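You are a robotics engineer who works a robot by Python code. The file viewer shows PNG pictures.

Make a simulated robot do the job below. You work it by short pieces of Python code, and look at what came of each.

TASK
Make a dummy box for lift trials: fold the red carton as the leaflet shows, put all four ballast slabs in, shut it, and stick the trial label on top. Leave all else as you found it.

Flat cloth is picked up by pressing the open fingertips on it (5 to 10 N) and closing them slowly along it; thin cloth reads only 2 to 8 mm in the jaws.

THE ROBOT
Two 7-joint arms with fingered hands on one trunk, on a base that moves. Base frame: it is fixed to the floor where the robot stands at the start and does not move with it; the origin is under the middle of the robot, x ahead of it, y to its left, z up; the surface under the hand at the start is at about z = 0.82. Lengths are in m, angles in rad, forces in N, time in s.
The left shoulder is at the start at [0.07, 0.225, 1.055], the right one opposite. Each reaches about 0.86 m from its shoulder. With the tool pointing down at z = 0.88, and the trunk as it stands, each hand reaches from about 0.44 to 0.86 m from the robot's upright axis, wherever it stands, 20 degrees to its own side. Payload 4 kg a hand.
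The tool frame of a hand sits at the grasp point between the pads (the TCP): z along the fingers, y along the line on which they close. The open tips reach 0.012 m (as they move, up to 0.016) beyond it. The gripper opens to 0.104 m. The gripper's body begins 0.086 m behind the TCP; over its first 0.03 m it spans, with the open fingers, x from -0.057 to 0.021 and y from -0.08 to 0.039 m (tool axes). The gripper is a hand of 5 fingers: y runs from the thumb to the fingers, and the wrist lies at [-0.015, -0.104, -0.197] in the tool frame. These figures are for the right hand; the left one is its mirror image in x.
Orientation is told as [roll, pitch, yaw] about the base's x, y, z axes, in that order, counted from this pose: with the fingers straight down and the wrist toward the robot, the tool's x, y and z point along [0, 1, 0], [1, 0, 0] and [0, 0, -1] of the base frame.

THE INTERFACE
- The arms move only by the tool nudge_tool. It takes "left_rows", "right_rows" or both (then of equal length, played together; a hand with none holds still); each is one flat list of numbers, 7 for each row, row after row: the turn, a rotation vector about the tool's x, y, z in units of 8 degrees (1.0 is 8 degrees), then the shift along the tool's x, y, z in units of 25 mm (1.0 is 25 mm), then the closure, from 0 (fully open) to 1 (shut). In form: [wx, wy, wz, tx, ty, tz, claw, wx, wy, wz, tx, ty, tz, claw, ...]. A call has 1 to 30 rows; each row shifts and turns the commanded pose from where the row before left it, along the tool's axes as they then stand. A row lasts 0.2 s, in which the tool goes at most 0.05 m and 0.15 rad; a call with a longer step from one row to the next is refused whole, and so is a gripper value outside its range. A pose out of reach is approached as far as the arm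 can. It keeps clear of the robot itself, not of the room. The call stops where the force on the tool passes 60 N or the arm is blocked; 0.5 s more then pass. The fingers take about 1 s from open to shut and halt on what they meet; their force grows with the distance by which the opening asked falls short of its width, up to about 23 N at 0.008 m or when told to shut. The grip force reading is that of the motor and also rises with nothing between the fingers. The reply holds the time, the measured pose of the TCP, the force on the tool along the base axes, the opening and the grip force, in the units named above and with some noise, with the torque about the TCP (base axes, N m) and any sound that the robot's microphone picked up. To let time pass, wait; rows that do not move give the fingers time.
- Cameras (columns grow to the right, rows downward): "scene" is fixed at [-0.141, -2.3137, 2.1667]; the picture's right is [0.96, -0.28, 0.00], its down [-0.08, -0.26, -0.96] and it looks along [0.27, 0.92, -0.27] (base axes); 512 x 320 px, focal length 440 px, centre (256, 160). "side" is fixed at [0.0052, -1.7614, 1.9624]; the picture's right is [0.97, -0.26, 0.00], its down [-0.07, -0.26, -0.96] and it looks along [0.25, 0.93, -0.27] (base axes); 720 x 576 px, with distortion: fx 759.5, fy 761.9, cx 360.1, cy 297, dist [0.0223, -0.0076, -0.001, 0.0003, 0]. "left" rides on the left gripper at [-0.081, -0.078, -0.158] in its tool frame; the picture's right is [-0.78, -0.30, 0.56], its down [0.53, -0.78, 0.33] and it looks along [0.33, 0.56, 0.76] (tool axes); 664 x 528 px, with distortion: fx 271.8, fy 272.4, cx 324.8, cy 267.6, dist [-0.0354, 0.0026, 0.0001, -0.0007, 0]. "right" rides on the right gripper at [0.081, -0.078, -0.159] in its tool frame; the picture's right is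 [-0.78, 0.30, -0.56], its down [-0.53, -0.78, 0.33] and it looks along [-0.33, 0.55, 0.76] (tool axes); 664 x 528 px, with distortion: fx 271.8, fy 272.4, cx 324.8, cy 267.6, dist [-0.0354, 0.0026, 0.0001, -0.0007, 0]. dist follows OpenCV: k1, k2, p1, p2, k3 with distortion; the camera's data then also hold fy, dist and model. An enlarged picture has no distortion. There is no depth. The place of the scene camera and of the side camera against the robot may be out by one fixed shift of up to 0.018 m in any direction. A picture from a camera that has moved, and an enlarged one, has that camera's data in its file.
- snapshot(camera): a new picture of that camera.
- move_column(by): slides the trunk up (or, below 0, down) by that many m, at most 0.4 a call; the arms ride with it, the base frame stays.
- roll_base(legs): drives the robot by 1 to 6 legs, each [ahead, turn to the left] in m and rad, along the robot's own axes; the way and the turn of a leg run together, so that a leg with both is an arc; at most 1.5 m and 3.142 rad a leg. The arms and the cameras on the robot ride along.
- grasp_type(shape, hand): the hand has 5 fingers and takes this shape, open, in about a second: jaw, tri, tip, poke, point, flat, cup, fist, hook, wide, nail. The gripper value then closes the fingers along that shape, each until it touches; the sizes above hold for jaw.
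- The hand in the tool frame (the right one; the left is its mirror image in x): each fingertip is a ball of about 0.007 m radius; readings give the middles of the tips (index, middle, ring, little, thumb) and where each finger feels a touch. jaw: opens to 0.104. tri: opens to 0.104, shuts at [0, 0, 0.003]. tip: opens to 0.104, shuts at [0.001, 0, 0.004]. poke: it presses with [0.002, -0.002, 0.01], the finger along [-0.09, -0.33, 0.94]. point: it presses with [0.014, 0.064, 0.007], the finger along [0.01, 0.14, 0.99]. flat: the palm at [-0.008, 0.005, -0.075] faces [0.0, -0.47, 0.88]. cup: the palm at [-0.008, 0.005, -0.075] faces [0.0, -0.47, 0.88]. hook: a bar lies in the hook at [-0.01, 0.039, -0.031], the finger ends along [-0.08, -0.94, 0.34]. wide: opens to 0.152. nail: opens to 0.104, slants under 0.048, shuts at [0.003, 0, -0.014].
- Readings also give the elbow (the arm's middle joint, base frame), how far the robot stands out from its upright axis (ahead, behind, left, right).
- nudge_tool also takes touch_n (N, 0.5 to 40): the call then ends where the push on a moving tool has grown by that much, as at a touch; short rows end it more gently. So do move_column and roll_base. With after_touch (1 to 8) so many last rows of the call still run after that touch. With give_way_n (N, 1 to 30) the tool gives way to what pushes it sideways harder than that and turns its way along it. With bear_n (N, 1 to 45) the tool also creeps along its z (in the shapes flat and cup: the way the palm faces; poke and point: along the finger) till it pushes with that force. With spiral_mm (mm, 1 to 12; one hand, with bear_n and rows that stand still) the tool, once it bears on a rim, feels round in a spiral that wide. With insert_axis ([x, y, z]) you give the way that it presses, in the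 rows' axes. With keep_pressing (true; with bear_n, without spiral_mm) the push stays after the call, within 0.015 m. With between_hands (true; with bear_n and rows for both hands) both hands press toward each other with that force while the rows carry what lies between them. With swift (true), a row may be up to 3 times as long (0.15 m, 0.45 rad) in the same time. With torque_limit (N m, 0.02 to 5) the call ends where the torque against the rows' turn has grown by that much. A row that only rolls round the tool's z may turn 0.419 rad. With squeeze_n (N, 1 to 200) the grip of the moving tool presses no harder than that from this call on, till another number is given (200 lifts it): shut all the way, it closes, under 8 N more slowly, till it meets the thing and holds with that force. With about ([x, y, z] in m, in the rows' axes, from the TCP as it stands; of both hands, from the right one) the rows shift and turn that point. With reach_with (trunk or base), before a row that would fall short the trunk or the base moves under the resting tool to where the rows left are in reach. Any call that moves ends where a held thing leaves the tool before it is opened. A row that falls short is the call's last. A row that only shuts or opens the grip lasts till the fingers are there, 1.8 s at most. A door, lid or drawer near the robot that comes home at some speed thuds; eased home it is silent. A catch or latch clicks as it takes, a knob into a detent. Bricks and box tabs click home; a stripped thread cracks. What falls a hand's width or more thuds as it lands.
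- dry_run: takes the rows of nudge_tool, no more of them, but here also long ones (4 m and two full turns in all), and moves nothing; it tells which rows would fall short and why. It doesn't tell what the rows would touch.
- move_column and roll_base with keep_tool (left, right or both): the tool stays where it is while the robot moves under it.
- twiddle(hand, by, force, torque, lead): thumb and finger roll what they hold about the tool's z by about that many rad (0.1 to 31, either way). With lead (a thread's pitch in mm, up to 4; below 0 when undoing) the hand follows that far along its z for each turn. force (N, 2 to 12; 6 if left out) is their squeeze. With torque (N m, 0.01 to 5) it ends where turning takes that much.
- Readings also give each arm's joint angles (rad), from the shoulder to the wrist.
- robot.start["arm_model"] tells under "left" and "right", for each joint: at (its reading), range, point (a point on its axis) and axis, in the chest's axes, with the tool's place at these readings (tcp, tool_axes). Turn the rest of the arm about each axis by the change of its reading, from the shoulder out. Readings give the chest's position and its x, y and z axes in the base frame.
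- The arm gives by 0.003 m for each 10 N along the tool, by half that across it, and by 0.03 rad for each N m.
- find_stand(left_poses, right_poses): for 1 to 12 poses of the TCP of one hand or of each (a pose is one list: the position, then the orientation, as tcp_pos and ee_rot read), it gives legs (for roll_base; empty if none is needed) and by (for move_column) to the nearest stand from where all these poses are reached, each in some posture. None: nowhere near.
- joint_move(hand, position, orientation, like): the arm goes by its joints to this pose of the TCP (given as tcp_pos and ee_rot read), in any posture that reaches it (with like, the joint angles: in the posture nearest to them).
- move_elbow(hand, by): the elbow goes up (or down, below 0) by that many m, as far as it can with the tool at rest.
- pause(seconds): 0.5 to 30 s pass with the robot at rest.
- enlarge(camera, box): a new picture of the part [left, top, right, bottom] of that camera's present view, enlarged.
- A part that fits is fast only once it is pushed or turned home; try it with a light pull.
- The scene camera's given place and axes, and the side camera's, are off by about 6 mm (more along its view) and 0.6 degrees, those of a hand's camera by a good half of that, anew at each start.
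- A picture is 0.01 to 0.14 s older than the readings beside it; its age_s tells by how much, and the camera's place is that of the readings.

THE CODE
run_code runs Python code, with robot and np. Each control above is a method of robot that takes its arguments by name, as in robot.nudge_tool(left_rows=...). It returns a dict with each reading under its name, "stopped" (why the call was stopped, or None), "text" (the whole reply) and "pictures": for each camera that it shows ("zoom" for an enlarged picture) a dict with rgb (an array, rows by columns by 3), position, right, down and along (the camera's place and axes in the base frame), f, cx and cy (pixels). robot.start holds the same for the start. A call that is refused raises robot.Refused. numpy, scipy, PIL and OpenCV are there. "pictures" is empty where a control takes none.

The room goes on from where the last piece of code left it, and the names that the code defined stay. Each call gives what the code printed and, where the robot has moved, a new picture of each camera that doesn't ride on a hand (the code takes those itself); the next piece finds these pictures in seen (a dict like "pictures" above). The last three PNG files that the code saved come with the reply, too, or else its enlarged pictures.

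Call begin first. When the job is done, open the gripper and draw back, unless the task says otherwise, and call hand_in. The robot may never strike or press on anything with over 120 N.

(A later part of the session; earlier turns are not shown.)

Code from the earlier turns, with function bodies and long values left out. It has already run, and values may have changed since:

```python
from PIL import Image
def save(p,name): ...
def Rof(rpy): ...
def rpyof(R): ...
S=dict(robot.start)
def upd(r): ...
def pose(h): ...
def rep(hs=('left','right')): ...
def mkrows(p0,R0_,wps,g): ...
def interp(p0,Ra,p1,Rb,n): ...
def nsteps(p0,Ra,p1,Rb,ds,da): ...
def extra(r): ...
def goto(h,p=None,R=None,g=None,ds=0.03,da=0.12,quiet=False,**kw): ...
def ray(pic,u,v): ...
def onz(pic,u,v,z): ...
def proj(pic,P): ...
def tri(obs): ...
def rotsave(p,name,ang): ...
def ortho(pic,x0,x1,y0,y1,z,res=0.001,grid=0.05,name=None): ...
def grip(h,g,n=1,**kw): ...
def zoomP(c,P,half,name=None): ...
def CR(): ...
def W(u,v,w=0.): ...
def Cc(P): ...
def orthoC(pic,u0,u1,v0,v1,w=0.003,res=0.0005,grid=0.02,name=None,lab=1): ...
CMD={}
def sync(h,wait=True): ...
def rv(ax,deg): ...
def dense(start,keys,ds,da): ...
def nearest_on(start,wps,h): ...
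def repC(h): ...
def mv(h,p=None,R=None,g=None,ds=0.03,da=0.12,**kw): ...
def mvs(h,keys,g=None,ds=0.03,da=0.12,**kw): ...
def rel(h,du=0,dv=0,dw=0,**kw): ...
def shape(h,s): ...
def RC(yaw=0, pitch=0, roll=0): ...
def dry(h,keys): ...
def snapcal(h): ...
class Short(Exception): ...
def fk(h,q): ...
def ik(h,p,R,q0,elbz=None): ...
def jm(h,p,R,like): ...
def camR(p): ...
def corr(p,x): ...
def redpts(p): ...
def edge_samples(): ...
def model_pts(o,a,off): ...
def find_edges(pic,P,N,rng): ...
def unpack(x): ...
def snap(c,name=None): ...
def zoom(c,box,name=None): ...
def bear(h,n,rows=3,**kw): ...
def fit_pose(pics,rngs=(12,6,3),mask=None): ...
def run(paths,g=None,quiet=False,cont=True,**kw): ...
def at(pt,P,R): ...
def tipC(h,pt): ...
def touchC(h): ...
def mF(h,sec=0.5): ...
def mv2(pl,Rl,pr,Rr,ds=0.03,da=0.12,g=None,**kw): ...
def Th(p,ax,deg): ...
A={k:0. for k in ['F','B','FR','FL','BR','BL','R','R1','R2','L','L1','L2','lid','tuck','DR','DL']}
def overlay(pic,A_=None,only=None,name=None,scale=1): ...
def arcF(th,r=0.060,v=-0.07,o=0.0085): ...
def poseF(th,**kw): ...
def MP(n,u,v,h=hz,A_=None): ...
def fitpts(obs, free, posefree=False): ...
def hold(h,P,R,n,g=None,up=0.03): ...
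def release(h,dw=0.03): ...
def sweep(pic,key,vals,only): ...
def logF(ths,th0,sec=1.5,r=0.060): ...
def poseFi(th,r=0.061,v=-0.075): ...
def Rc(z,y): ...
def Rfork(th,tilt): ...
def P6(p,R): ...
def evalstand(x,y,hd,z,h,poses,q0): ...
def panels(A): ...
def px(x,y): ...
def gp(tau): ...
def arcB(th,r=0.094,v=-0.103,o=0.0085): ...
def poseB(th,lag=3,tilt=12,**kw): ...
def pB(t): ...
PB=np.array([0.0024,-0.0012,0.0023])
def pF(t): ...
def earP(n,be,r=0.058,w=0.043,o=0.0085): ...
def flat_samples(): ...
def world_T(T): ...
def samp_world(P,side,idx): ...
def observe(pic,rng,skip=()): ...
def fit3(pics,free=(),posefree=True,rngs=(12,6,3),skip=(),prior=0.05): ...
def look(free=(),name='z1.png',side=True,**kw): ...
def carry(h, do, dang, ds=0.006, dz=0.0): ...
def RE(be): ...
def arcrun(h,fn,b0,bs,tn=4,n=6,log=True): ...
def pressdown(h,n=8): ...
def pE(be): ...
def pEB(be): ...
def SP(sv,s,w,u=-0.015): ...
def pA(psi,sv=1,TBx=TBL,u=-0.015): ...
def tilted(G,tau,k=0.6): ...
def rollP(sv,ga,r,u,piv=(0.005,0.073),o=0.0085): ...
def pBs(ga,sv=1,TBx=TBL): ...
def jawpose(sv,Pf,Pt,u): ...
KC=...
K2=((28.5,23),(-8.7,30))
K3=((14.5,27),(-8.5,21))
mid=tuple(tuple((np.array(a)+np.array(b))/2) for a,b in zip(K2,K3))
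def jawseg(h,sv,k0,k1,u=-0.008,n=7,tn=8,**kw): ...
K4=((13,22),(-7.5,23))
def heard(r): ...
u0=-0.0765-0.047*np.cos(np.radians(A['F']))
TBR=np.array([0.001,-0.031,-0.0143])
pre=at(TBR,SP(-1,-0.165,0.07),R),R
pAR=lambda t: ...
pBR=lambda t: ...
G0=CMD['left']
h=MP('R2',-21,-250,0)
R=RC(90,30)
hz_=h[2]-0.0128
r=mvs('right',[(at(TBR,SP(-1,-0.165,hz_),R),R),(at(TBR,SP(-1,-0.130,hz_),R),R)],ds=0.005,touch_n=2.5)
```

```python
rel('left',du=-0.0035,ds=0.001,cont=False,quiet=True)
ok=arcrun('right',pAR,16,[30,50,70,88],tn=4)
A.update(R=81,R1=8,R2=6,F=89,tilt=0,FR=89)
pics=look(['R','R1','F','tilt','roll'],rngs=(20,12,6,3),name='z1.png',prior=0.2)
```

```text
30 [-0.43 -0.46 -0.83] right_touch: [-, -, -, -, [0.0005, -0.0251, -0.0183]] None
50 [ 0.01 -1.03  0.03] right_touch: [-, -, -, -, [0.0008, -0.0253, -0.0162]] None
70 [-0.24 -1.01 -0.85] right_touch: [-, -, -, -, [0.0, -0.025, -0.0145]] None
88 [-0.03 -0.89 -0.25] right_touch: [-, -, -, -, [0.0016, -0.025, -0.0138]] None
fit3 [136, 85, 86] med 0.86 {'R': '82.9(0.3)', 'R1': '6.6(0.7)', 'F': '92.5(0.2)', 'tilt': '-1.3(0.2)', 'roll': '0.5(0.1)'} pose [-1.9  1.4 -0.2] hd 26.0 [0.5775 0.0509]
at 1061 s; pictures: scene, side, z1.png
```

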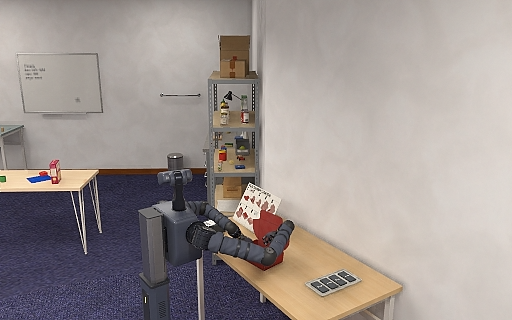

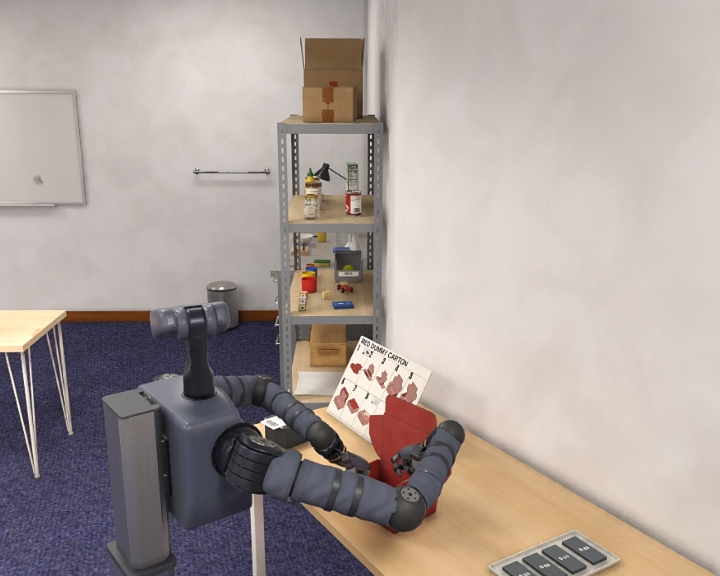

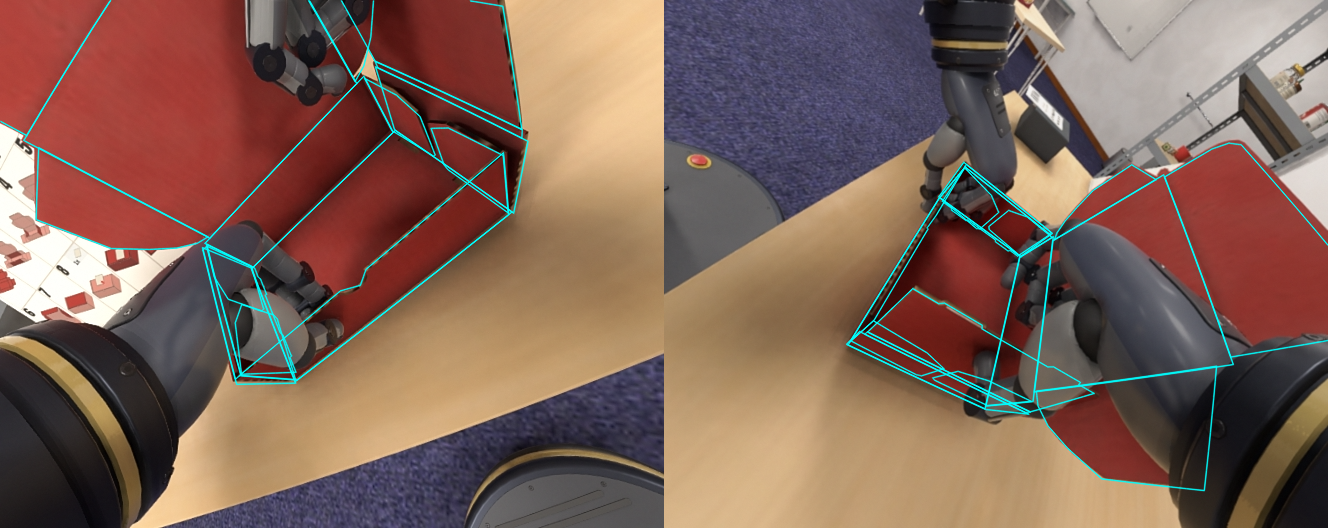

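```python
z=zoomP('right',SP(1,0.005,0.06,-0.07),44,'z2.png')
z=zoomP('left',SP(-1,0.0,0.05,-0.07),60,'z3.png'); print(mF('left'),S['left_ft_torque'])
```

```text
[ 1.61 -0.73  9.46] [0.01, -0.02, 0.08]
at 1062 s; pictures: scene, side, z2.png, z3.png
```

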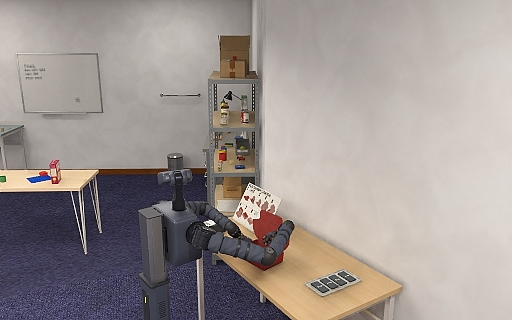

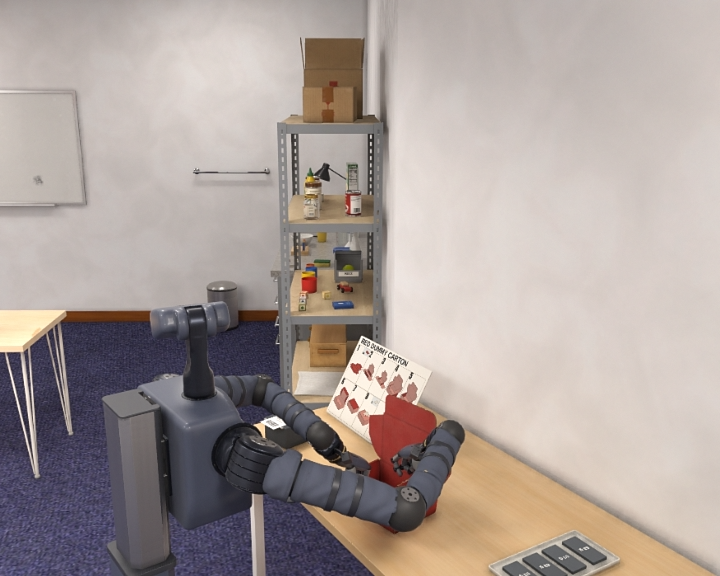

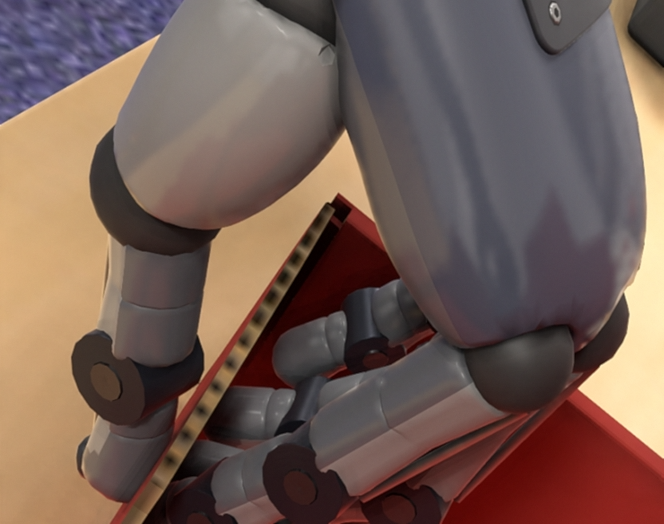

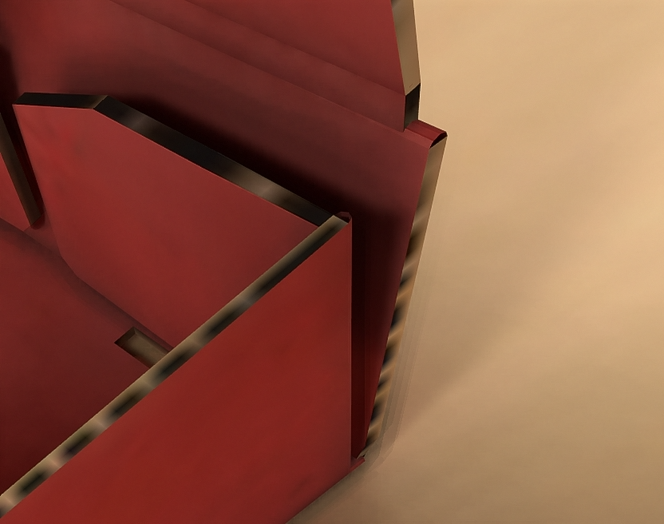

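```python
A.update(F=90,tilt=0,roll=0)
pics=look(['R'],rngs=(6,3),name='z1.png',prior=0.2)
ok=arcrun('right',pBR,85,[105,125,148],tn=6)
z=zoomP('left',SP(-1,0.005,0.06,-0.06),60,'z2.png')
if ok:
    ok=arcrun('right',pBR,148,[168,185],tn=4); print(mF('right',2))
    z=zoomP('left',SP(-1,0.005,0.06,-0.06),60,'z3.png')
A.update(R=89,R1=74,R2=24)
pics=look(['R','R1','R2'],rngs=(15,8,4,3),name='z1.png',prior=0.2)
```

```text
fit3 [125, 60, 82] med 0.84 {'R': '82.0(0.1)'} pose [-1.4 -0.1  0.1] hd 26.1 [0.5763 0.0502]
105 [-0.69 -1.58  0.57] right_touch: [-, -, -, -, [-0.0015, -0.0271, -0.0061]] None
125 [-0.39 -2.1   1.95] right_touch: [-, -, -, -, [-0.0033, -0.0259, -0.0058]] None
148 [-0.91 -1.48  1.79] right_touch: [-, -, -, -, [-0.0027, -0.0259, -0.0062]] None
168 [ 0.02 -1.08  1.89] right_touch: [-, -, -, -, [-0.0019, -0.0267, -0.006]] None
185 [-0.18 -0.4   1.7 ] right_touch: [-, -, -, -, [-0.002, -0.0261, -0.0057]] None
[-0.42  0.55  1.87]
fit3 [78, 49, 139] med 0.52 {'R': '89.3(0.5)', 'R1': '70.1(3.9)', 'R2': '25.6(4.1)'} pose [ 1.   0.4 -0.2] hd 25.9 [0.5771 0.051 ]
at 1076 s; pictures: scene, side, z2.png, z3.png, z1.png
```

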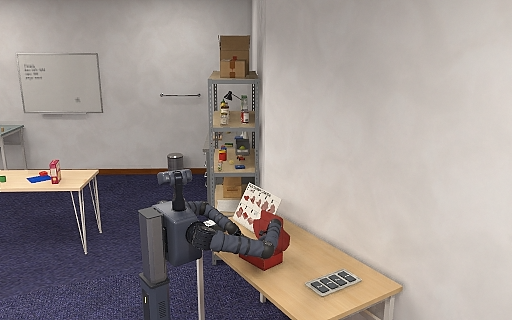

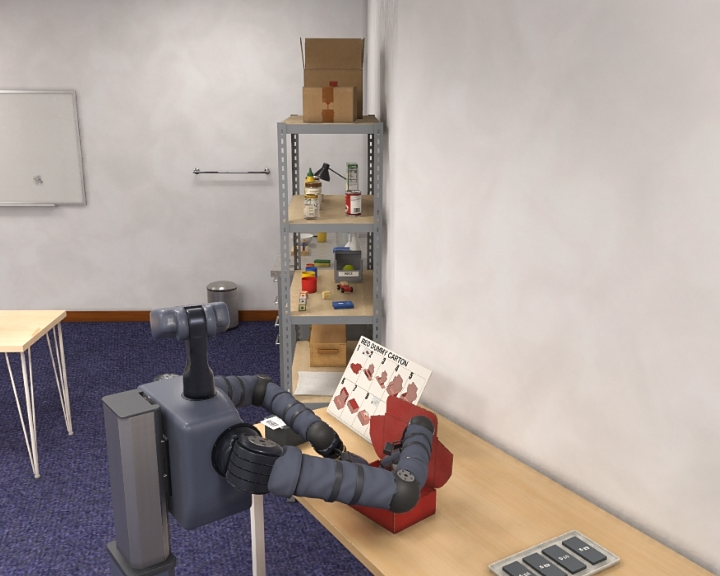

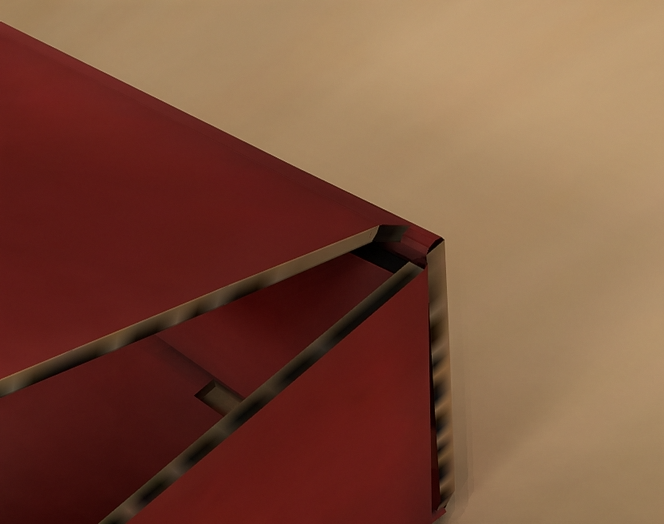

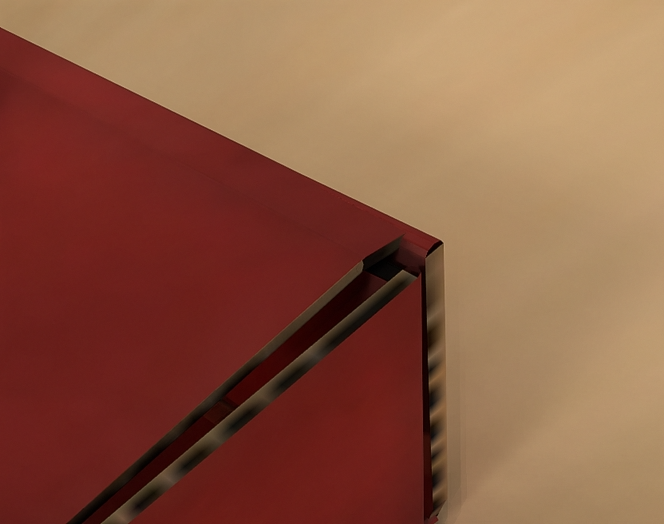

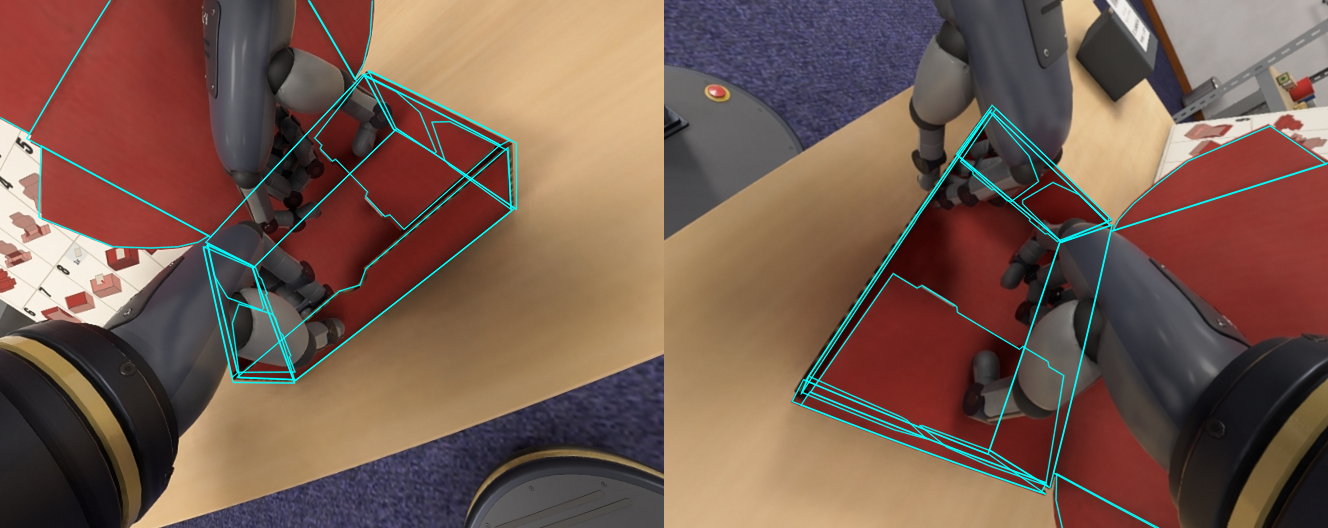

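```python
Rr=RC(90,6)
keys=[pBR(t) for t in (165,145,125,105)]+[(at(TBR,SP(-1,s_,w_,-0.012),Rr),Rr) for s_,w_ in ((-0.030,0.122),(-0.045,0.125),(-0.05,0.18))]
r=mvs('right',keys,ds=0.006,touch_n=5,quiet=True); assert not r['stopped']
mv('right',SP(-1,-0.10,0.17,-0.015),RC(90,15),quiet=True)
shape('right','jaw'); grip('right',0.5)
A.update(R=63,R1=48,R2=12)
pics=look(['R','R1','R2'],rngs=(20,12,6,3),name='z1.png',prior=0.2)
p,R,g=jawpose(-1,*KC[0],-0.008)
r=dry('right',[(p+CR()@[0,-0.03,0.03],R)]+[jawpose(-1,*k,-0.008)[:2] for k in KC+[K2,K3,K4]])
```

```text
fit3 [143, 102, 92] med 0.67 {'R': '64.9(0.4)', 'R1': '68.6(4.4)', 'R2': '-9.8(4.6)'} pose [ 0.2  0.7 -0.1] hd 25.8 [0.577  0.0517]
every row is in reach
right fingertips at the last pose, as now bent (base frame): [[0.599, -0.027, 0.839], [0.614, -0.02, 0.839], [0.629, -0.011, 0.843], [0.641, -0.003, 0.855], [0.633, -0.084, 0.844]]
at 1089 s; pictures: scene, side, z1.png
```

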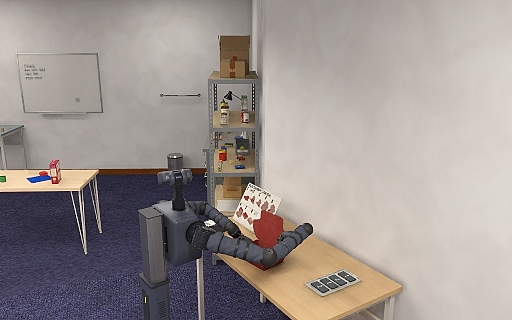

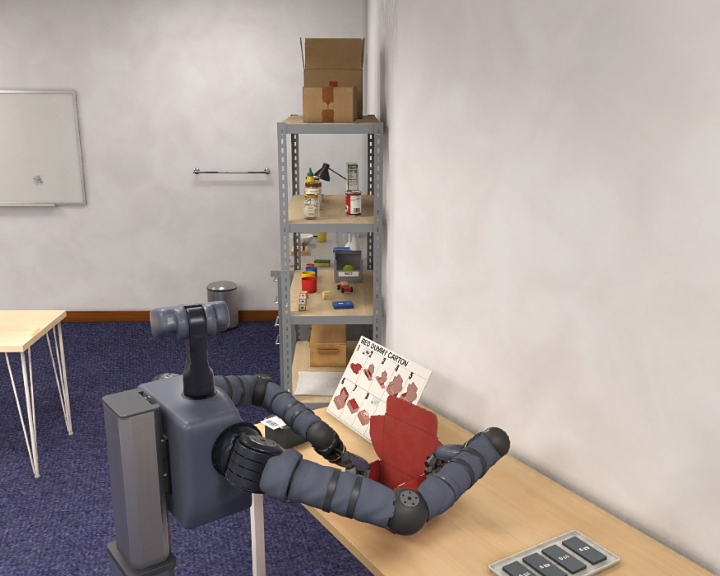

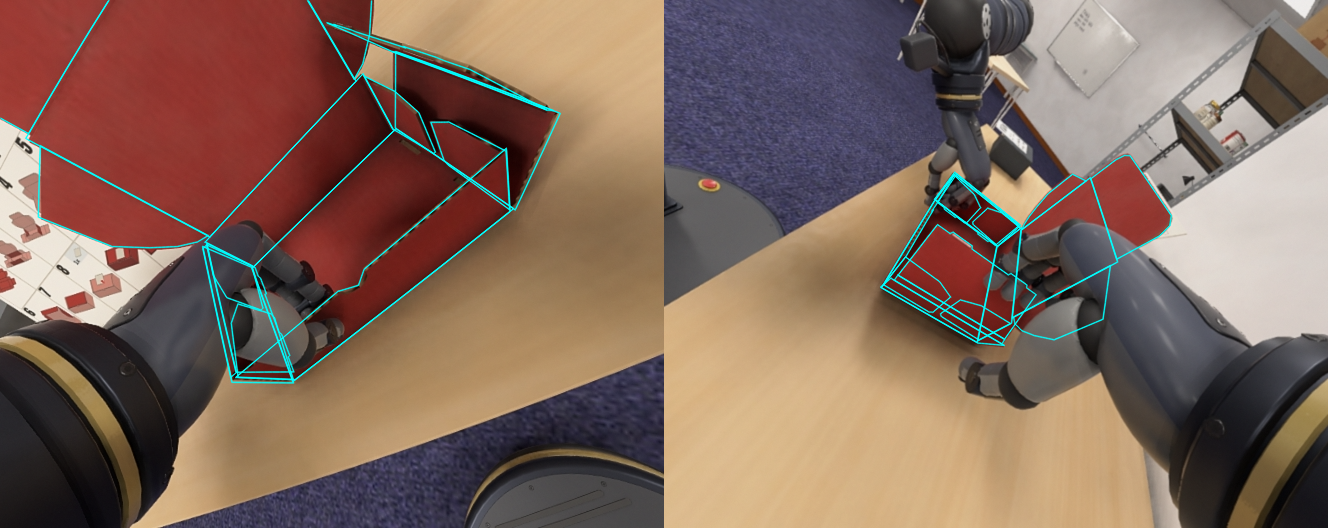

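```python
mv('right',p+CR()@[0,-0.03,0.03],R,g=g,quiet=True,squeeze_n=10); mv('right',p,R,ds=0.008,quiet=True); print(S['right_elbow'])
seq=KC[:8]+[K2]
for i in range(len(seq)-1):
    ok=jawseg('right',-1,seq[i],seq[i+1])
    if not ok: break
A.update(R=89,R1=90,R2=73)
z=zoomP('left',SP(-1,0.005,0.03,-0.0),90,'z2.png')
pics=look(['R'],rngs=(6,3),name='z1.png',prior=0.2)
```

```text
[0.4547, -0.3864, 1.0222]
[[-12, 105], [-58, 57]] F [ 0.15 -0.52  0.25] w 0.0514 want 0.0520 gf 0.0 - []
[[10, 103], [-30, 55]] F [ 0.17 -0.1   0.35] w 0.049 want 0.0480 gf 0.0 - []
[[28, 97], [-14, 52]] F [-0.32 -0.48  0.78] w 0.0475 want 0.0471 gf 0.0 right_touch: [-, [-0.0093, 0.0285, 0.0118], -, -, -] []
[[40.0, 86.0], [-9.5, 46.0]] F [ 0.12 -0.37  1.35] w 0.05 want 0.0491 gf 0.0 right_touch: [[0.0057, 0.0283, 0.0094], [-0.0114, 0.0319, 0.0111], -, -, -] []
[[43.2, 67.2], [-9.0, 42.0]] F [0.17 0.58 1.38] w 0.0432 want 0.0435 gf 0.0 right_touch: [[0.0064, 0.0243, 0.0085], [-0.013, 0.0278, 0.0106], -, -, -] []
[[38, 52], [-9, 38]] F [-0.55 -0.72  3.99] w 0.0339 want 0.0345 gf 0.9 right_touch: [[0.0045, 0.019, 0.0071], [-0.0113, 0.0199, 0.0077], [-0.0274, 0.017, 0.0035], -, [-0.0001, -0.0174, 0.0053]] []
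[[26.8, 40.6], [-9.0, 36.0]] F [-0.18 -1.17  3.57] w 0.0229 want 0.0216 gf 2.9 right_touch: [[0.006, 0.0119, 0.0045], [-0.0111, 0.0119, 0.005], -, -, [-0.0003, -0.0096, 0.0029]] []
[[28.5, 23.0], [-8.7, 30.0]] F [-0.46  1.11  3.41] w 0.025 want 0.0234 gf 6.0 right_touch: [[0.0064, 0.0147, 0.006], [-0.012, 0.0161, 0.0093], [-0.0268, 0.0131, 0.0027], -, [0.0006, -0.013, 0.0027]] []
fit3 [63, 63, 112] med 0.57 {'R': '91.8(0.7)'} pose [-1.  -1.5  0.2] hd 25.9 [0.5767 0.0499]
at 1112 s; pictures: scene, side, z2.png, z1.png
```

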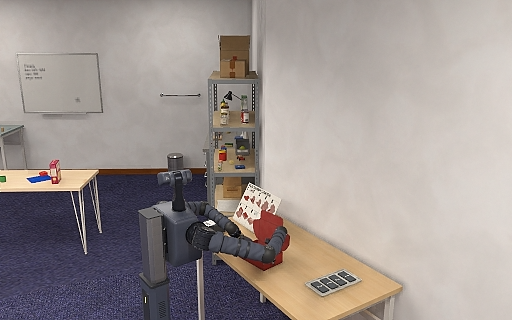

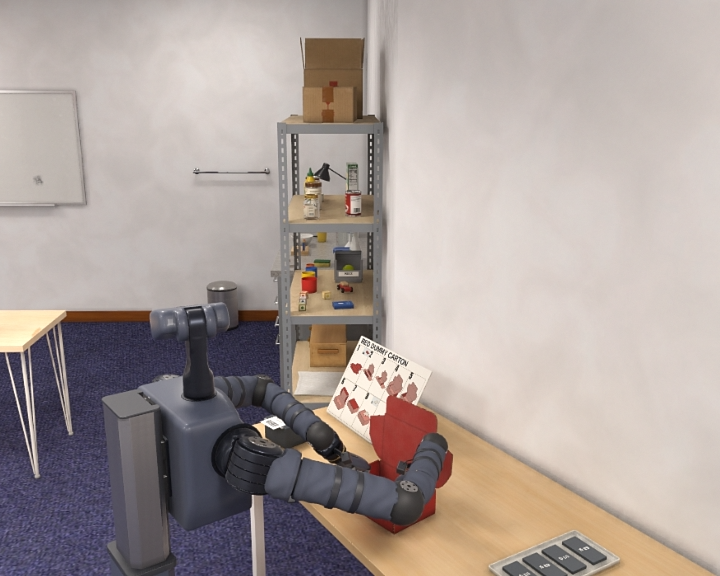

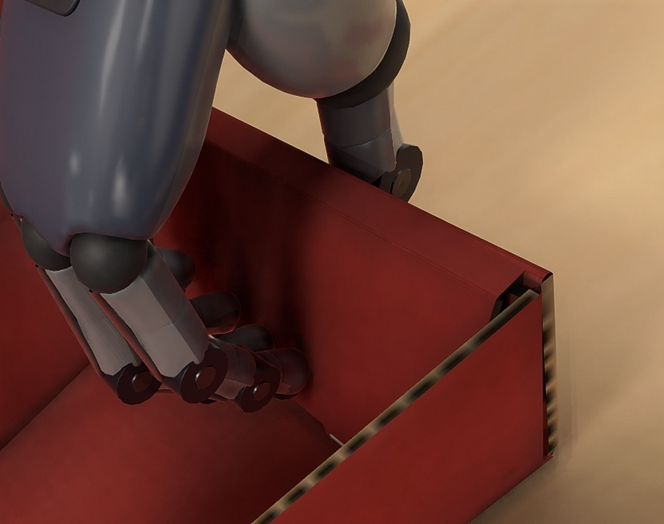

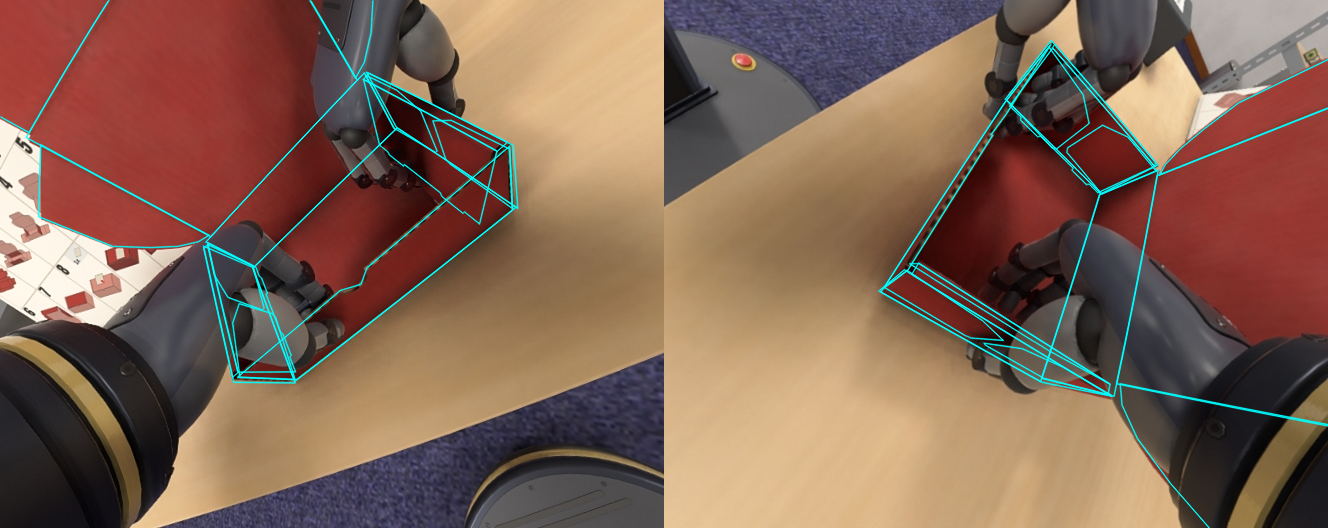

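```python
ok=jawseg('right',-1,K2,mid,n=6,tn=10,squeeze_n=23)
ok=ok and jawseg('right',-1,mid,K3,n=6,tn=10)
z=zoomP('left',SP(-1,0.005,0.03,-0.0),70,'z1.png')
ok=ok and jawseg('right',-1,K3,K4,n=8,tn=10)
z=zoomP('left',SP(-1,0.005,0.03,-0.0),70,'z2.png')
```

```text
[[21.5, 25.0], [-8.6, 25.5]] F [1.72 0.25 4.16] w 0.021 want 0.0156 gf 15.8 right_touch: [[0.0063, 0.01, 0.0036], [-0.0108, 0.0109, 0.0045], [-0.0275, 0.0102, 0.0014], -, [0.0005, -0.007, 0.0012]] []
[[14.5, 27.0], [-8.5, 21.0]] F [ 1.18 -0.63  3.55] w 0.0146 want 0.0093 gf 16.2 right_touch: [[0.0048, 0.0062, 0.0011], [-0.0107, 0.0075, 0.0012], [-0.0266, 0.0071, -0.0007], [-0.0425, 0.0101, -0.0121], [-0.0009, -0.0031, 0.002]] []
[[13.0, 22.0], [-7.5, 23.0]] F [-1.46  1.48  5.36] w 0.0116 want 0.0060 gf 16.7 right_touch: [[0.0058, 0.0052, 0.0023], [-0.0098, 0.0047, 0.0023], [-0.0265, 0.0051, -0.0011], -, [-0.0002, -0.0043, 0.0014]] ['heard: click, click']
at 1119 s; pictures: scene, side, z1.png, z2.png
```

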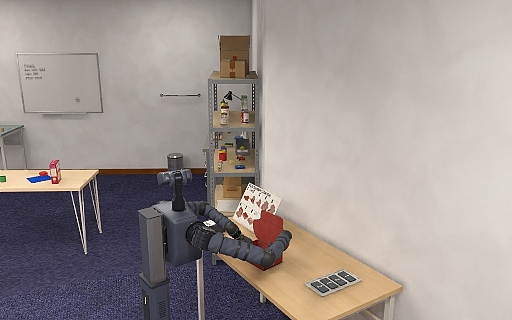

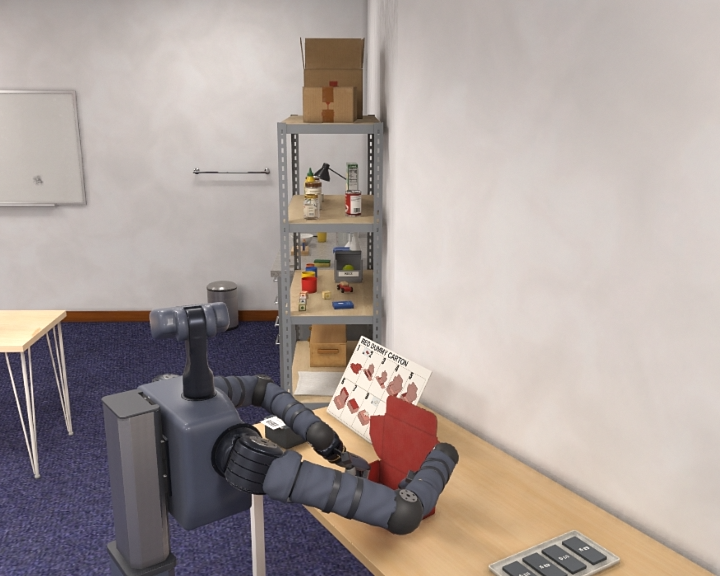

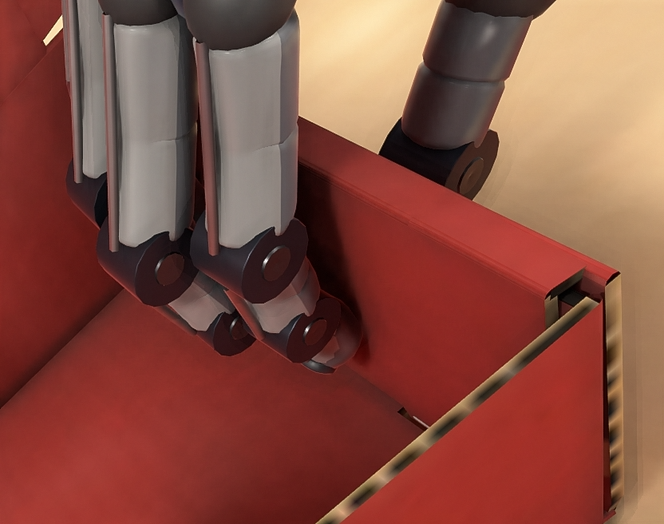

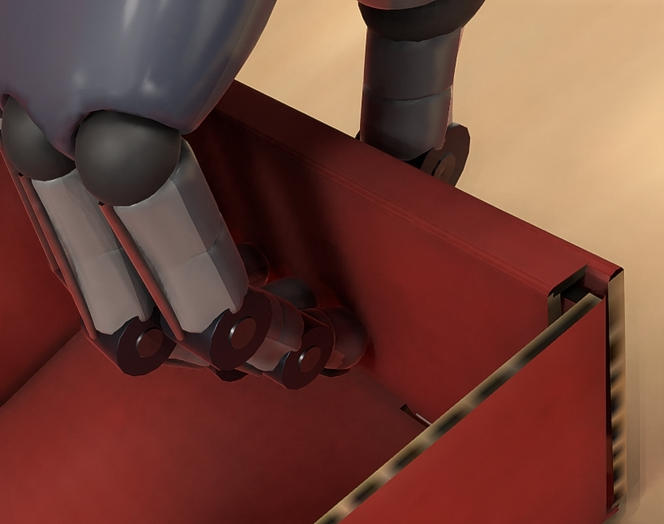

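```python
r=run({'right':[CMD['right']]*10},g={'right':list(np.linspace(0.92,0.6,10))},quiet=True); print(heard(r))
r=rel('right',dw=0.10,ds=0.01,quiet=True); sync('right'); print(heard(r))
rel('left',dw=0.003,quiet=True)
r=grip('left',0.55); print(heard(r)); rel('left',dw=0.08,ds=0.01,quiet=True); sync('left')
mv2(W(-0.02,0.11,0.13),RC(-45,0),W(-0.02,-0.11,0.13),RC(45,0),quiet=True)
A.update(R=89,R1=90,R2=90,FR=90,BR=90,FL=90,BL=90)
pics=look(['B','F','lid'],rngs=(8,4,3),name='z1.png',prior=0.2)
z=zoomP('right',SP(1,0.008,0.02,-0.0),60,'z2.png');z=zoomP('left',SP(-1,0.008,0.02,-0.0),60,'z3.png')
```

```text
['heard: click, click']
[]
[]
fit3 [112, 110, 115] med 0.57 {'B': '86.9(1.5)', 'F': '87.7(0.4)', 'lid': '-0.8(2.1)'} pose [ 0.7  0.4 -0.8] hd 25.2 [0.5772 0.0506]
at 1133 s; pictures: scene, side, z1.png, z2.png, z3.png
```

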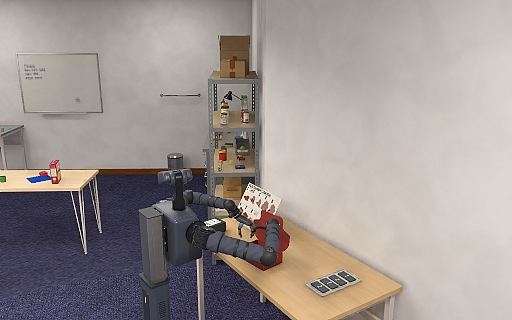

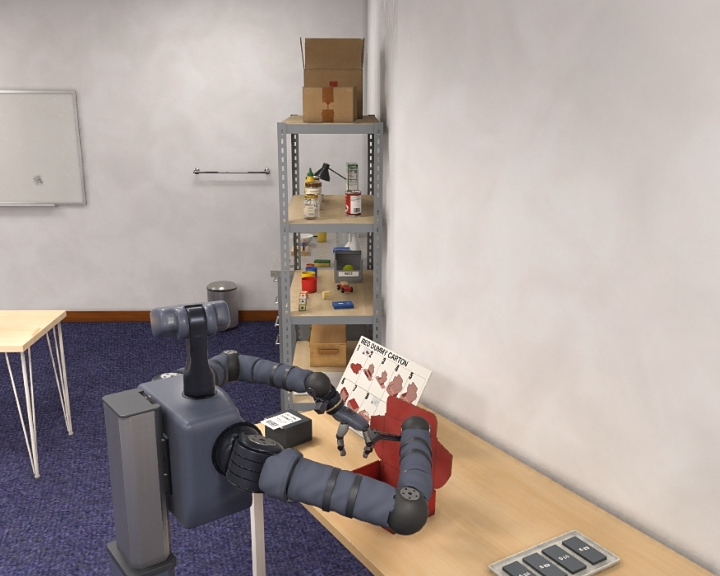

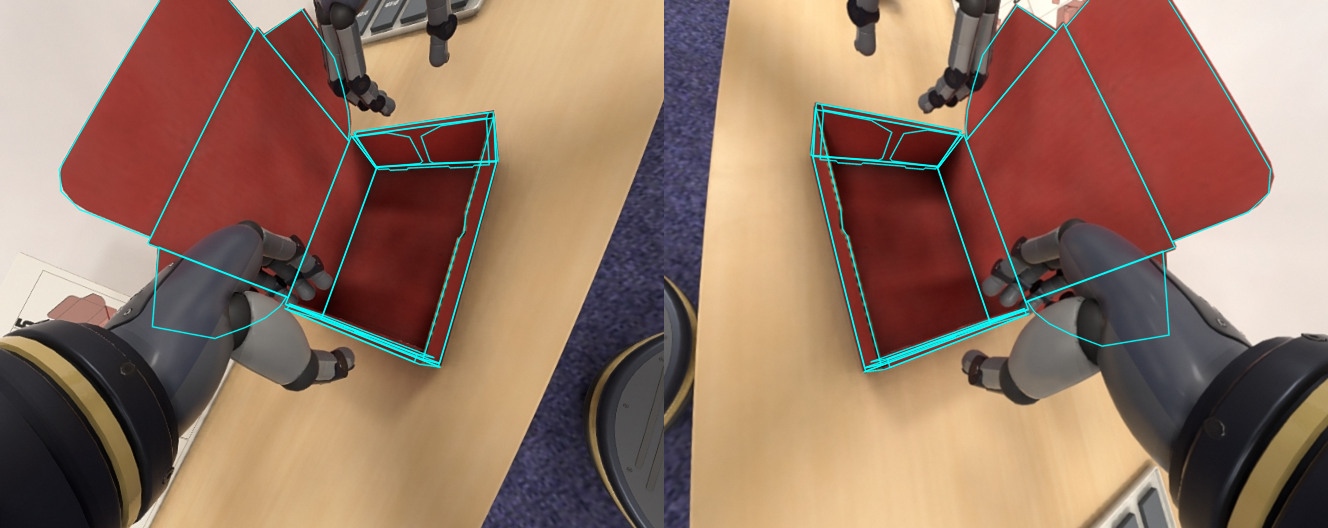

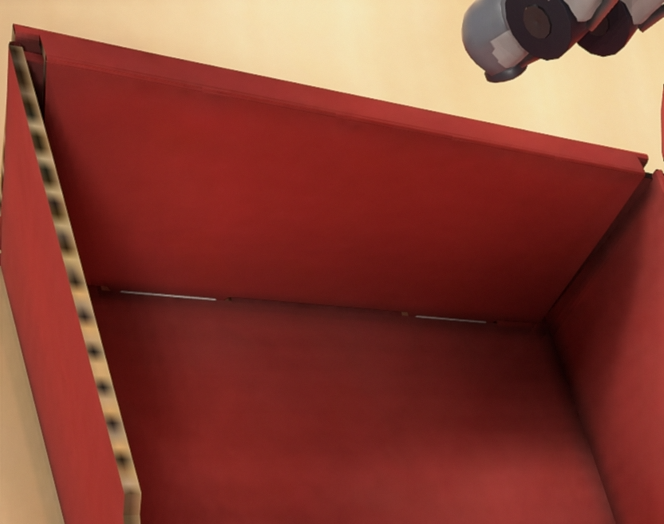

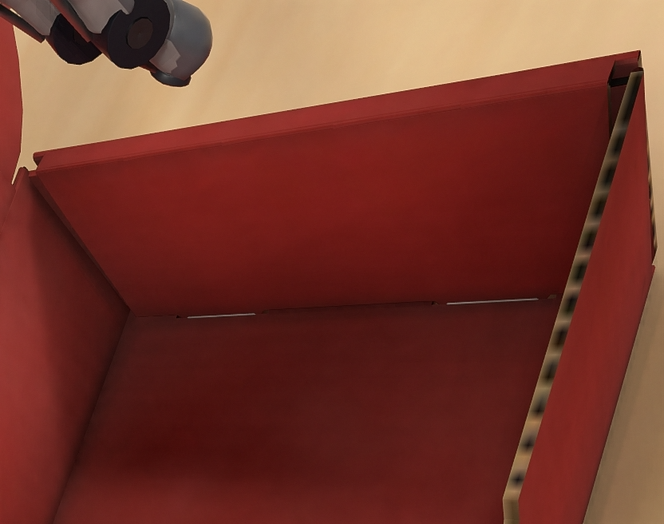

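```python
shape('right','poke'); grip('right',0)
R=RC(60,15)
z0=zoomP('left',SP(-1,0.008,0.004,-0.0),44)
mv('right',at(PB,SP(-1,0.006,0.10,0.0),R),R,quiet=True)
r=mv('right',at(PB,SP(-1,0.006,0.07,0.0),R),R,ds=0.002,touch_n=2); print(tipC('right',PB),heard(r))
r=mv('right',at(PB,SP(-1,0.006,0.07,0.0),R),R,ds=0.001,touch_n=10); print(tipC('right',PB),heard(r),mF('right'))
z1=zoomP('left',SP(-1,0.008,0.004,-0.0),44)
r=rel('right',dw=0.03,ds=0.003,quiet=True); print(heard(r))
z2=zoomP('left',SP(-1,0.008,0.004,-0.0),44)
Image.fromarray(np.vstack([z['rgb'][190:340] for z in (z0,z1,z2)])).resize((1328,900),Image.BICUBIC).save('z1.png')
```

```text
right C [   2.6 -109.7   81.6] err [0.2 1.  0.1] aerr 0.3 F [-0.5 -0.1  1.9] w 0.0 gf 0.1
    right_touch: [[0.0017, -0.0031, 0.008], -, -, -, -] | stopped in row 14 (right hand): the force on the tool changed by as much as was asked; ~
[   0.2 -109.    79.1] []
right C [   1.1 -110.    72.7] err [-1.2  0.7  0.2] aerr 0.3 F [-0.1 -0.6 -0.1] w 0.0 gf 0.1
[  -1.2 -109.3   70.2] [] [-0.13  0.05  0.25]
[]
at 1145 s; pictures: scene, side, z1.png
```

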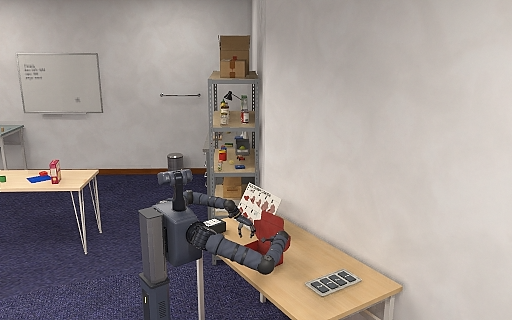

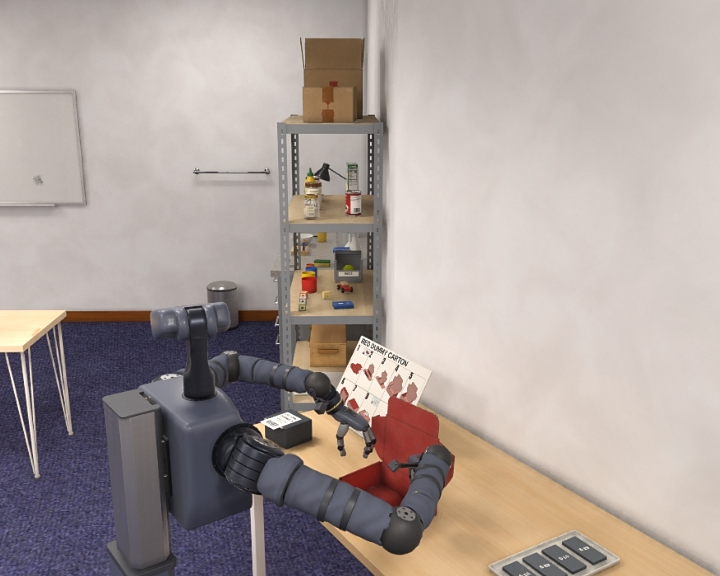

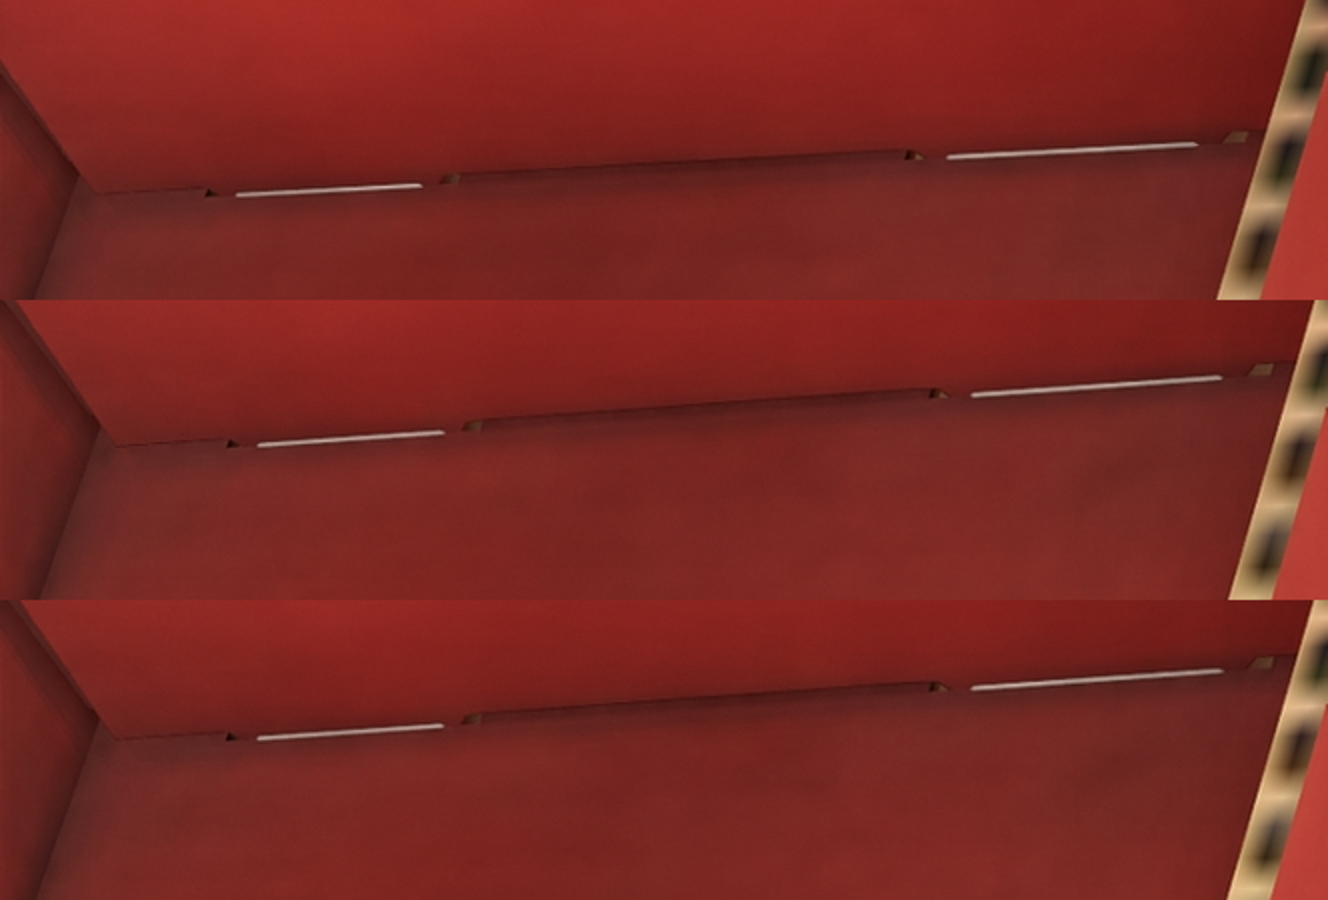

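```python
rel('right',dw=0.03,quiet=True)
shape('right','jaw'); grip('right',1.0)
mv('right',SP(-1,0.0,0.13,-0.02),RC(45,0),quiet=True)
pics=look(['B','F'],rngs=(12,6,3),name='z2.png',prior=0.2)
R=RC(90,0)
mv('right',SP(-1,0.004,0.10,-0.01),R,quiet=True)
z0=zoomP('left',SP(-1,0.008,0.004,-0.0),44)
r=mv('right',SP(-1,0.004,0.07,-0.01),R,ds=0.002,touch_n=2); print(heard(r))
r=mv('right',SP(-1,0.004,0.068,-0.01),R,ds=0.001,touch_n=10); print(heard(r),mF('right'))
z1=zoomP('left',SP(-1,0.008,0.004,-0.0),44)
r=rel('right',dw=0.03,ds=0.003,quiet=True); print(heard(r))
z2=zoomP('left',SP(-1,0.008,0.004,-0.0),44)
Image.fromarray(np.vstack([z['rgb'][190:340] for z in (z0,z1,z2)])).resize((1328,900),Image.BICUBIC).save('z1.png')
```

```text
fit3 [87, 89, 114] med 1.17 {'B': '87.5(0.2)', 'F': '71.9(1.0)'} pose [ 0.9 -6.1 -0.2] hd 25.0 [0.5807 0.0455]
right C [  -8.6 -109.6   79.9] err [ 1.4  2.4 -0. ] aerr 0.1 F [-0.1  0.   0.4] w 0.0002 gf 22.7
    stopped in row 12 (right hand): the force on the tool changed by as much as was asked; ~
[]
right C [  -8.6 -109.2   79.7] err [ 1.4  2.8 -0. ] aerr 0.2 F [ 0.7 -0.2  2.3] w 0.0002 gf 22.7
    stopped in row 9 (right hand): the force on the tool changed by as much as was asked; ~
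[] [ 0.49 -0.28  2.61]
[]
at 1164 s; pictures: scene, side, z2.png, z1.png
```

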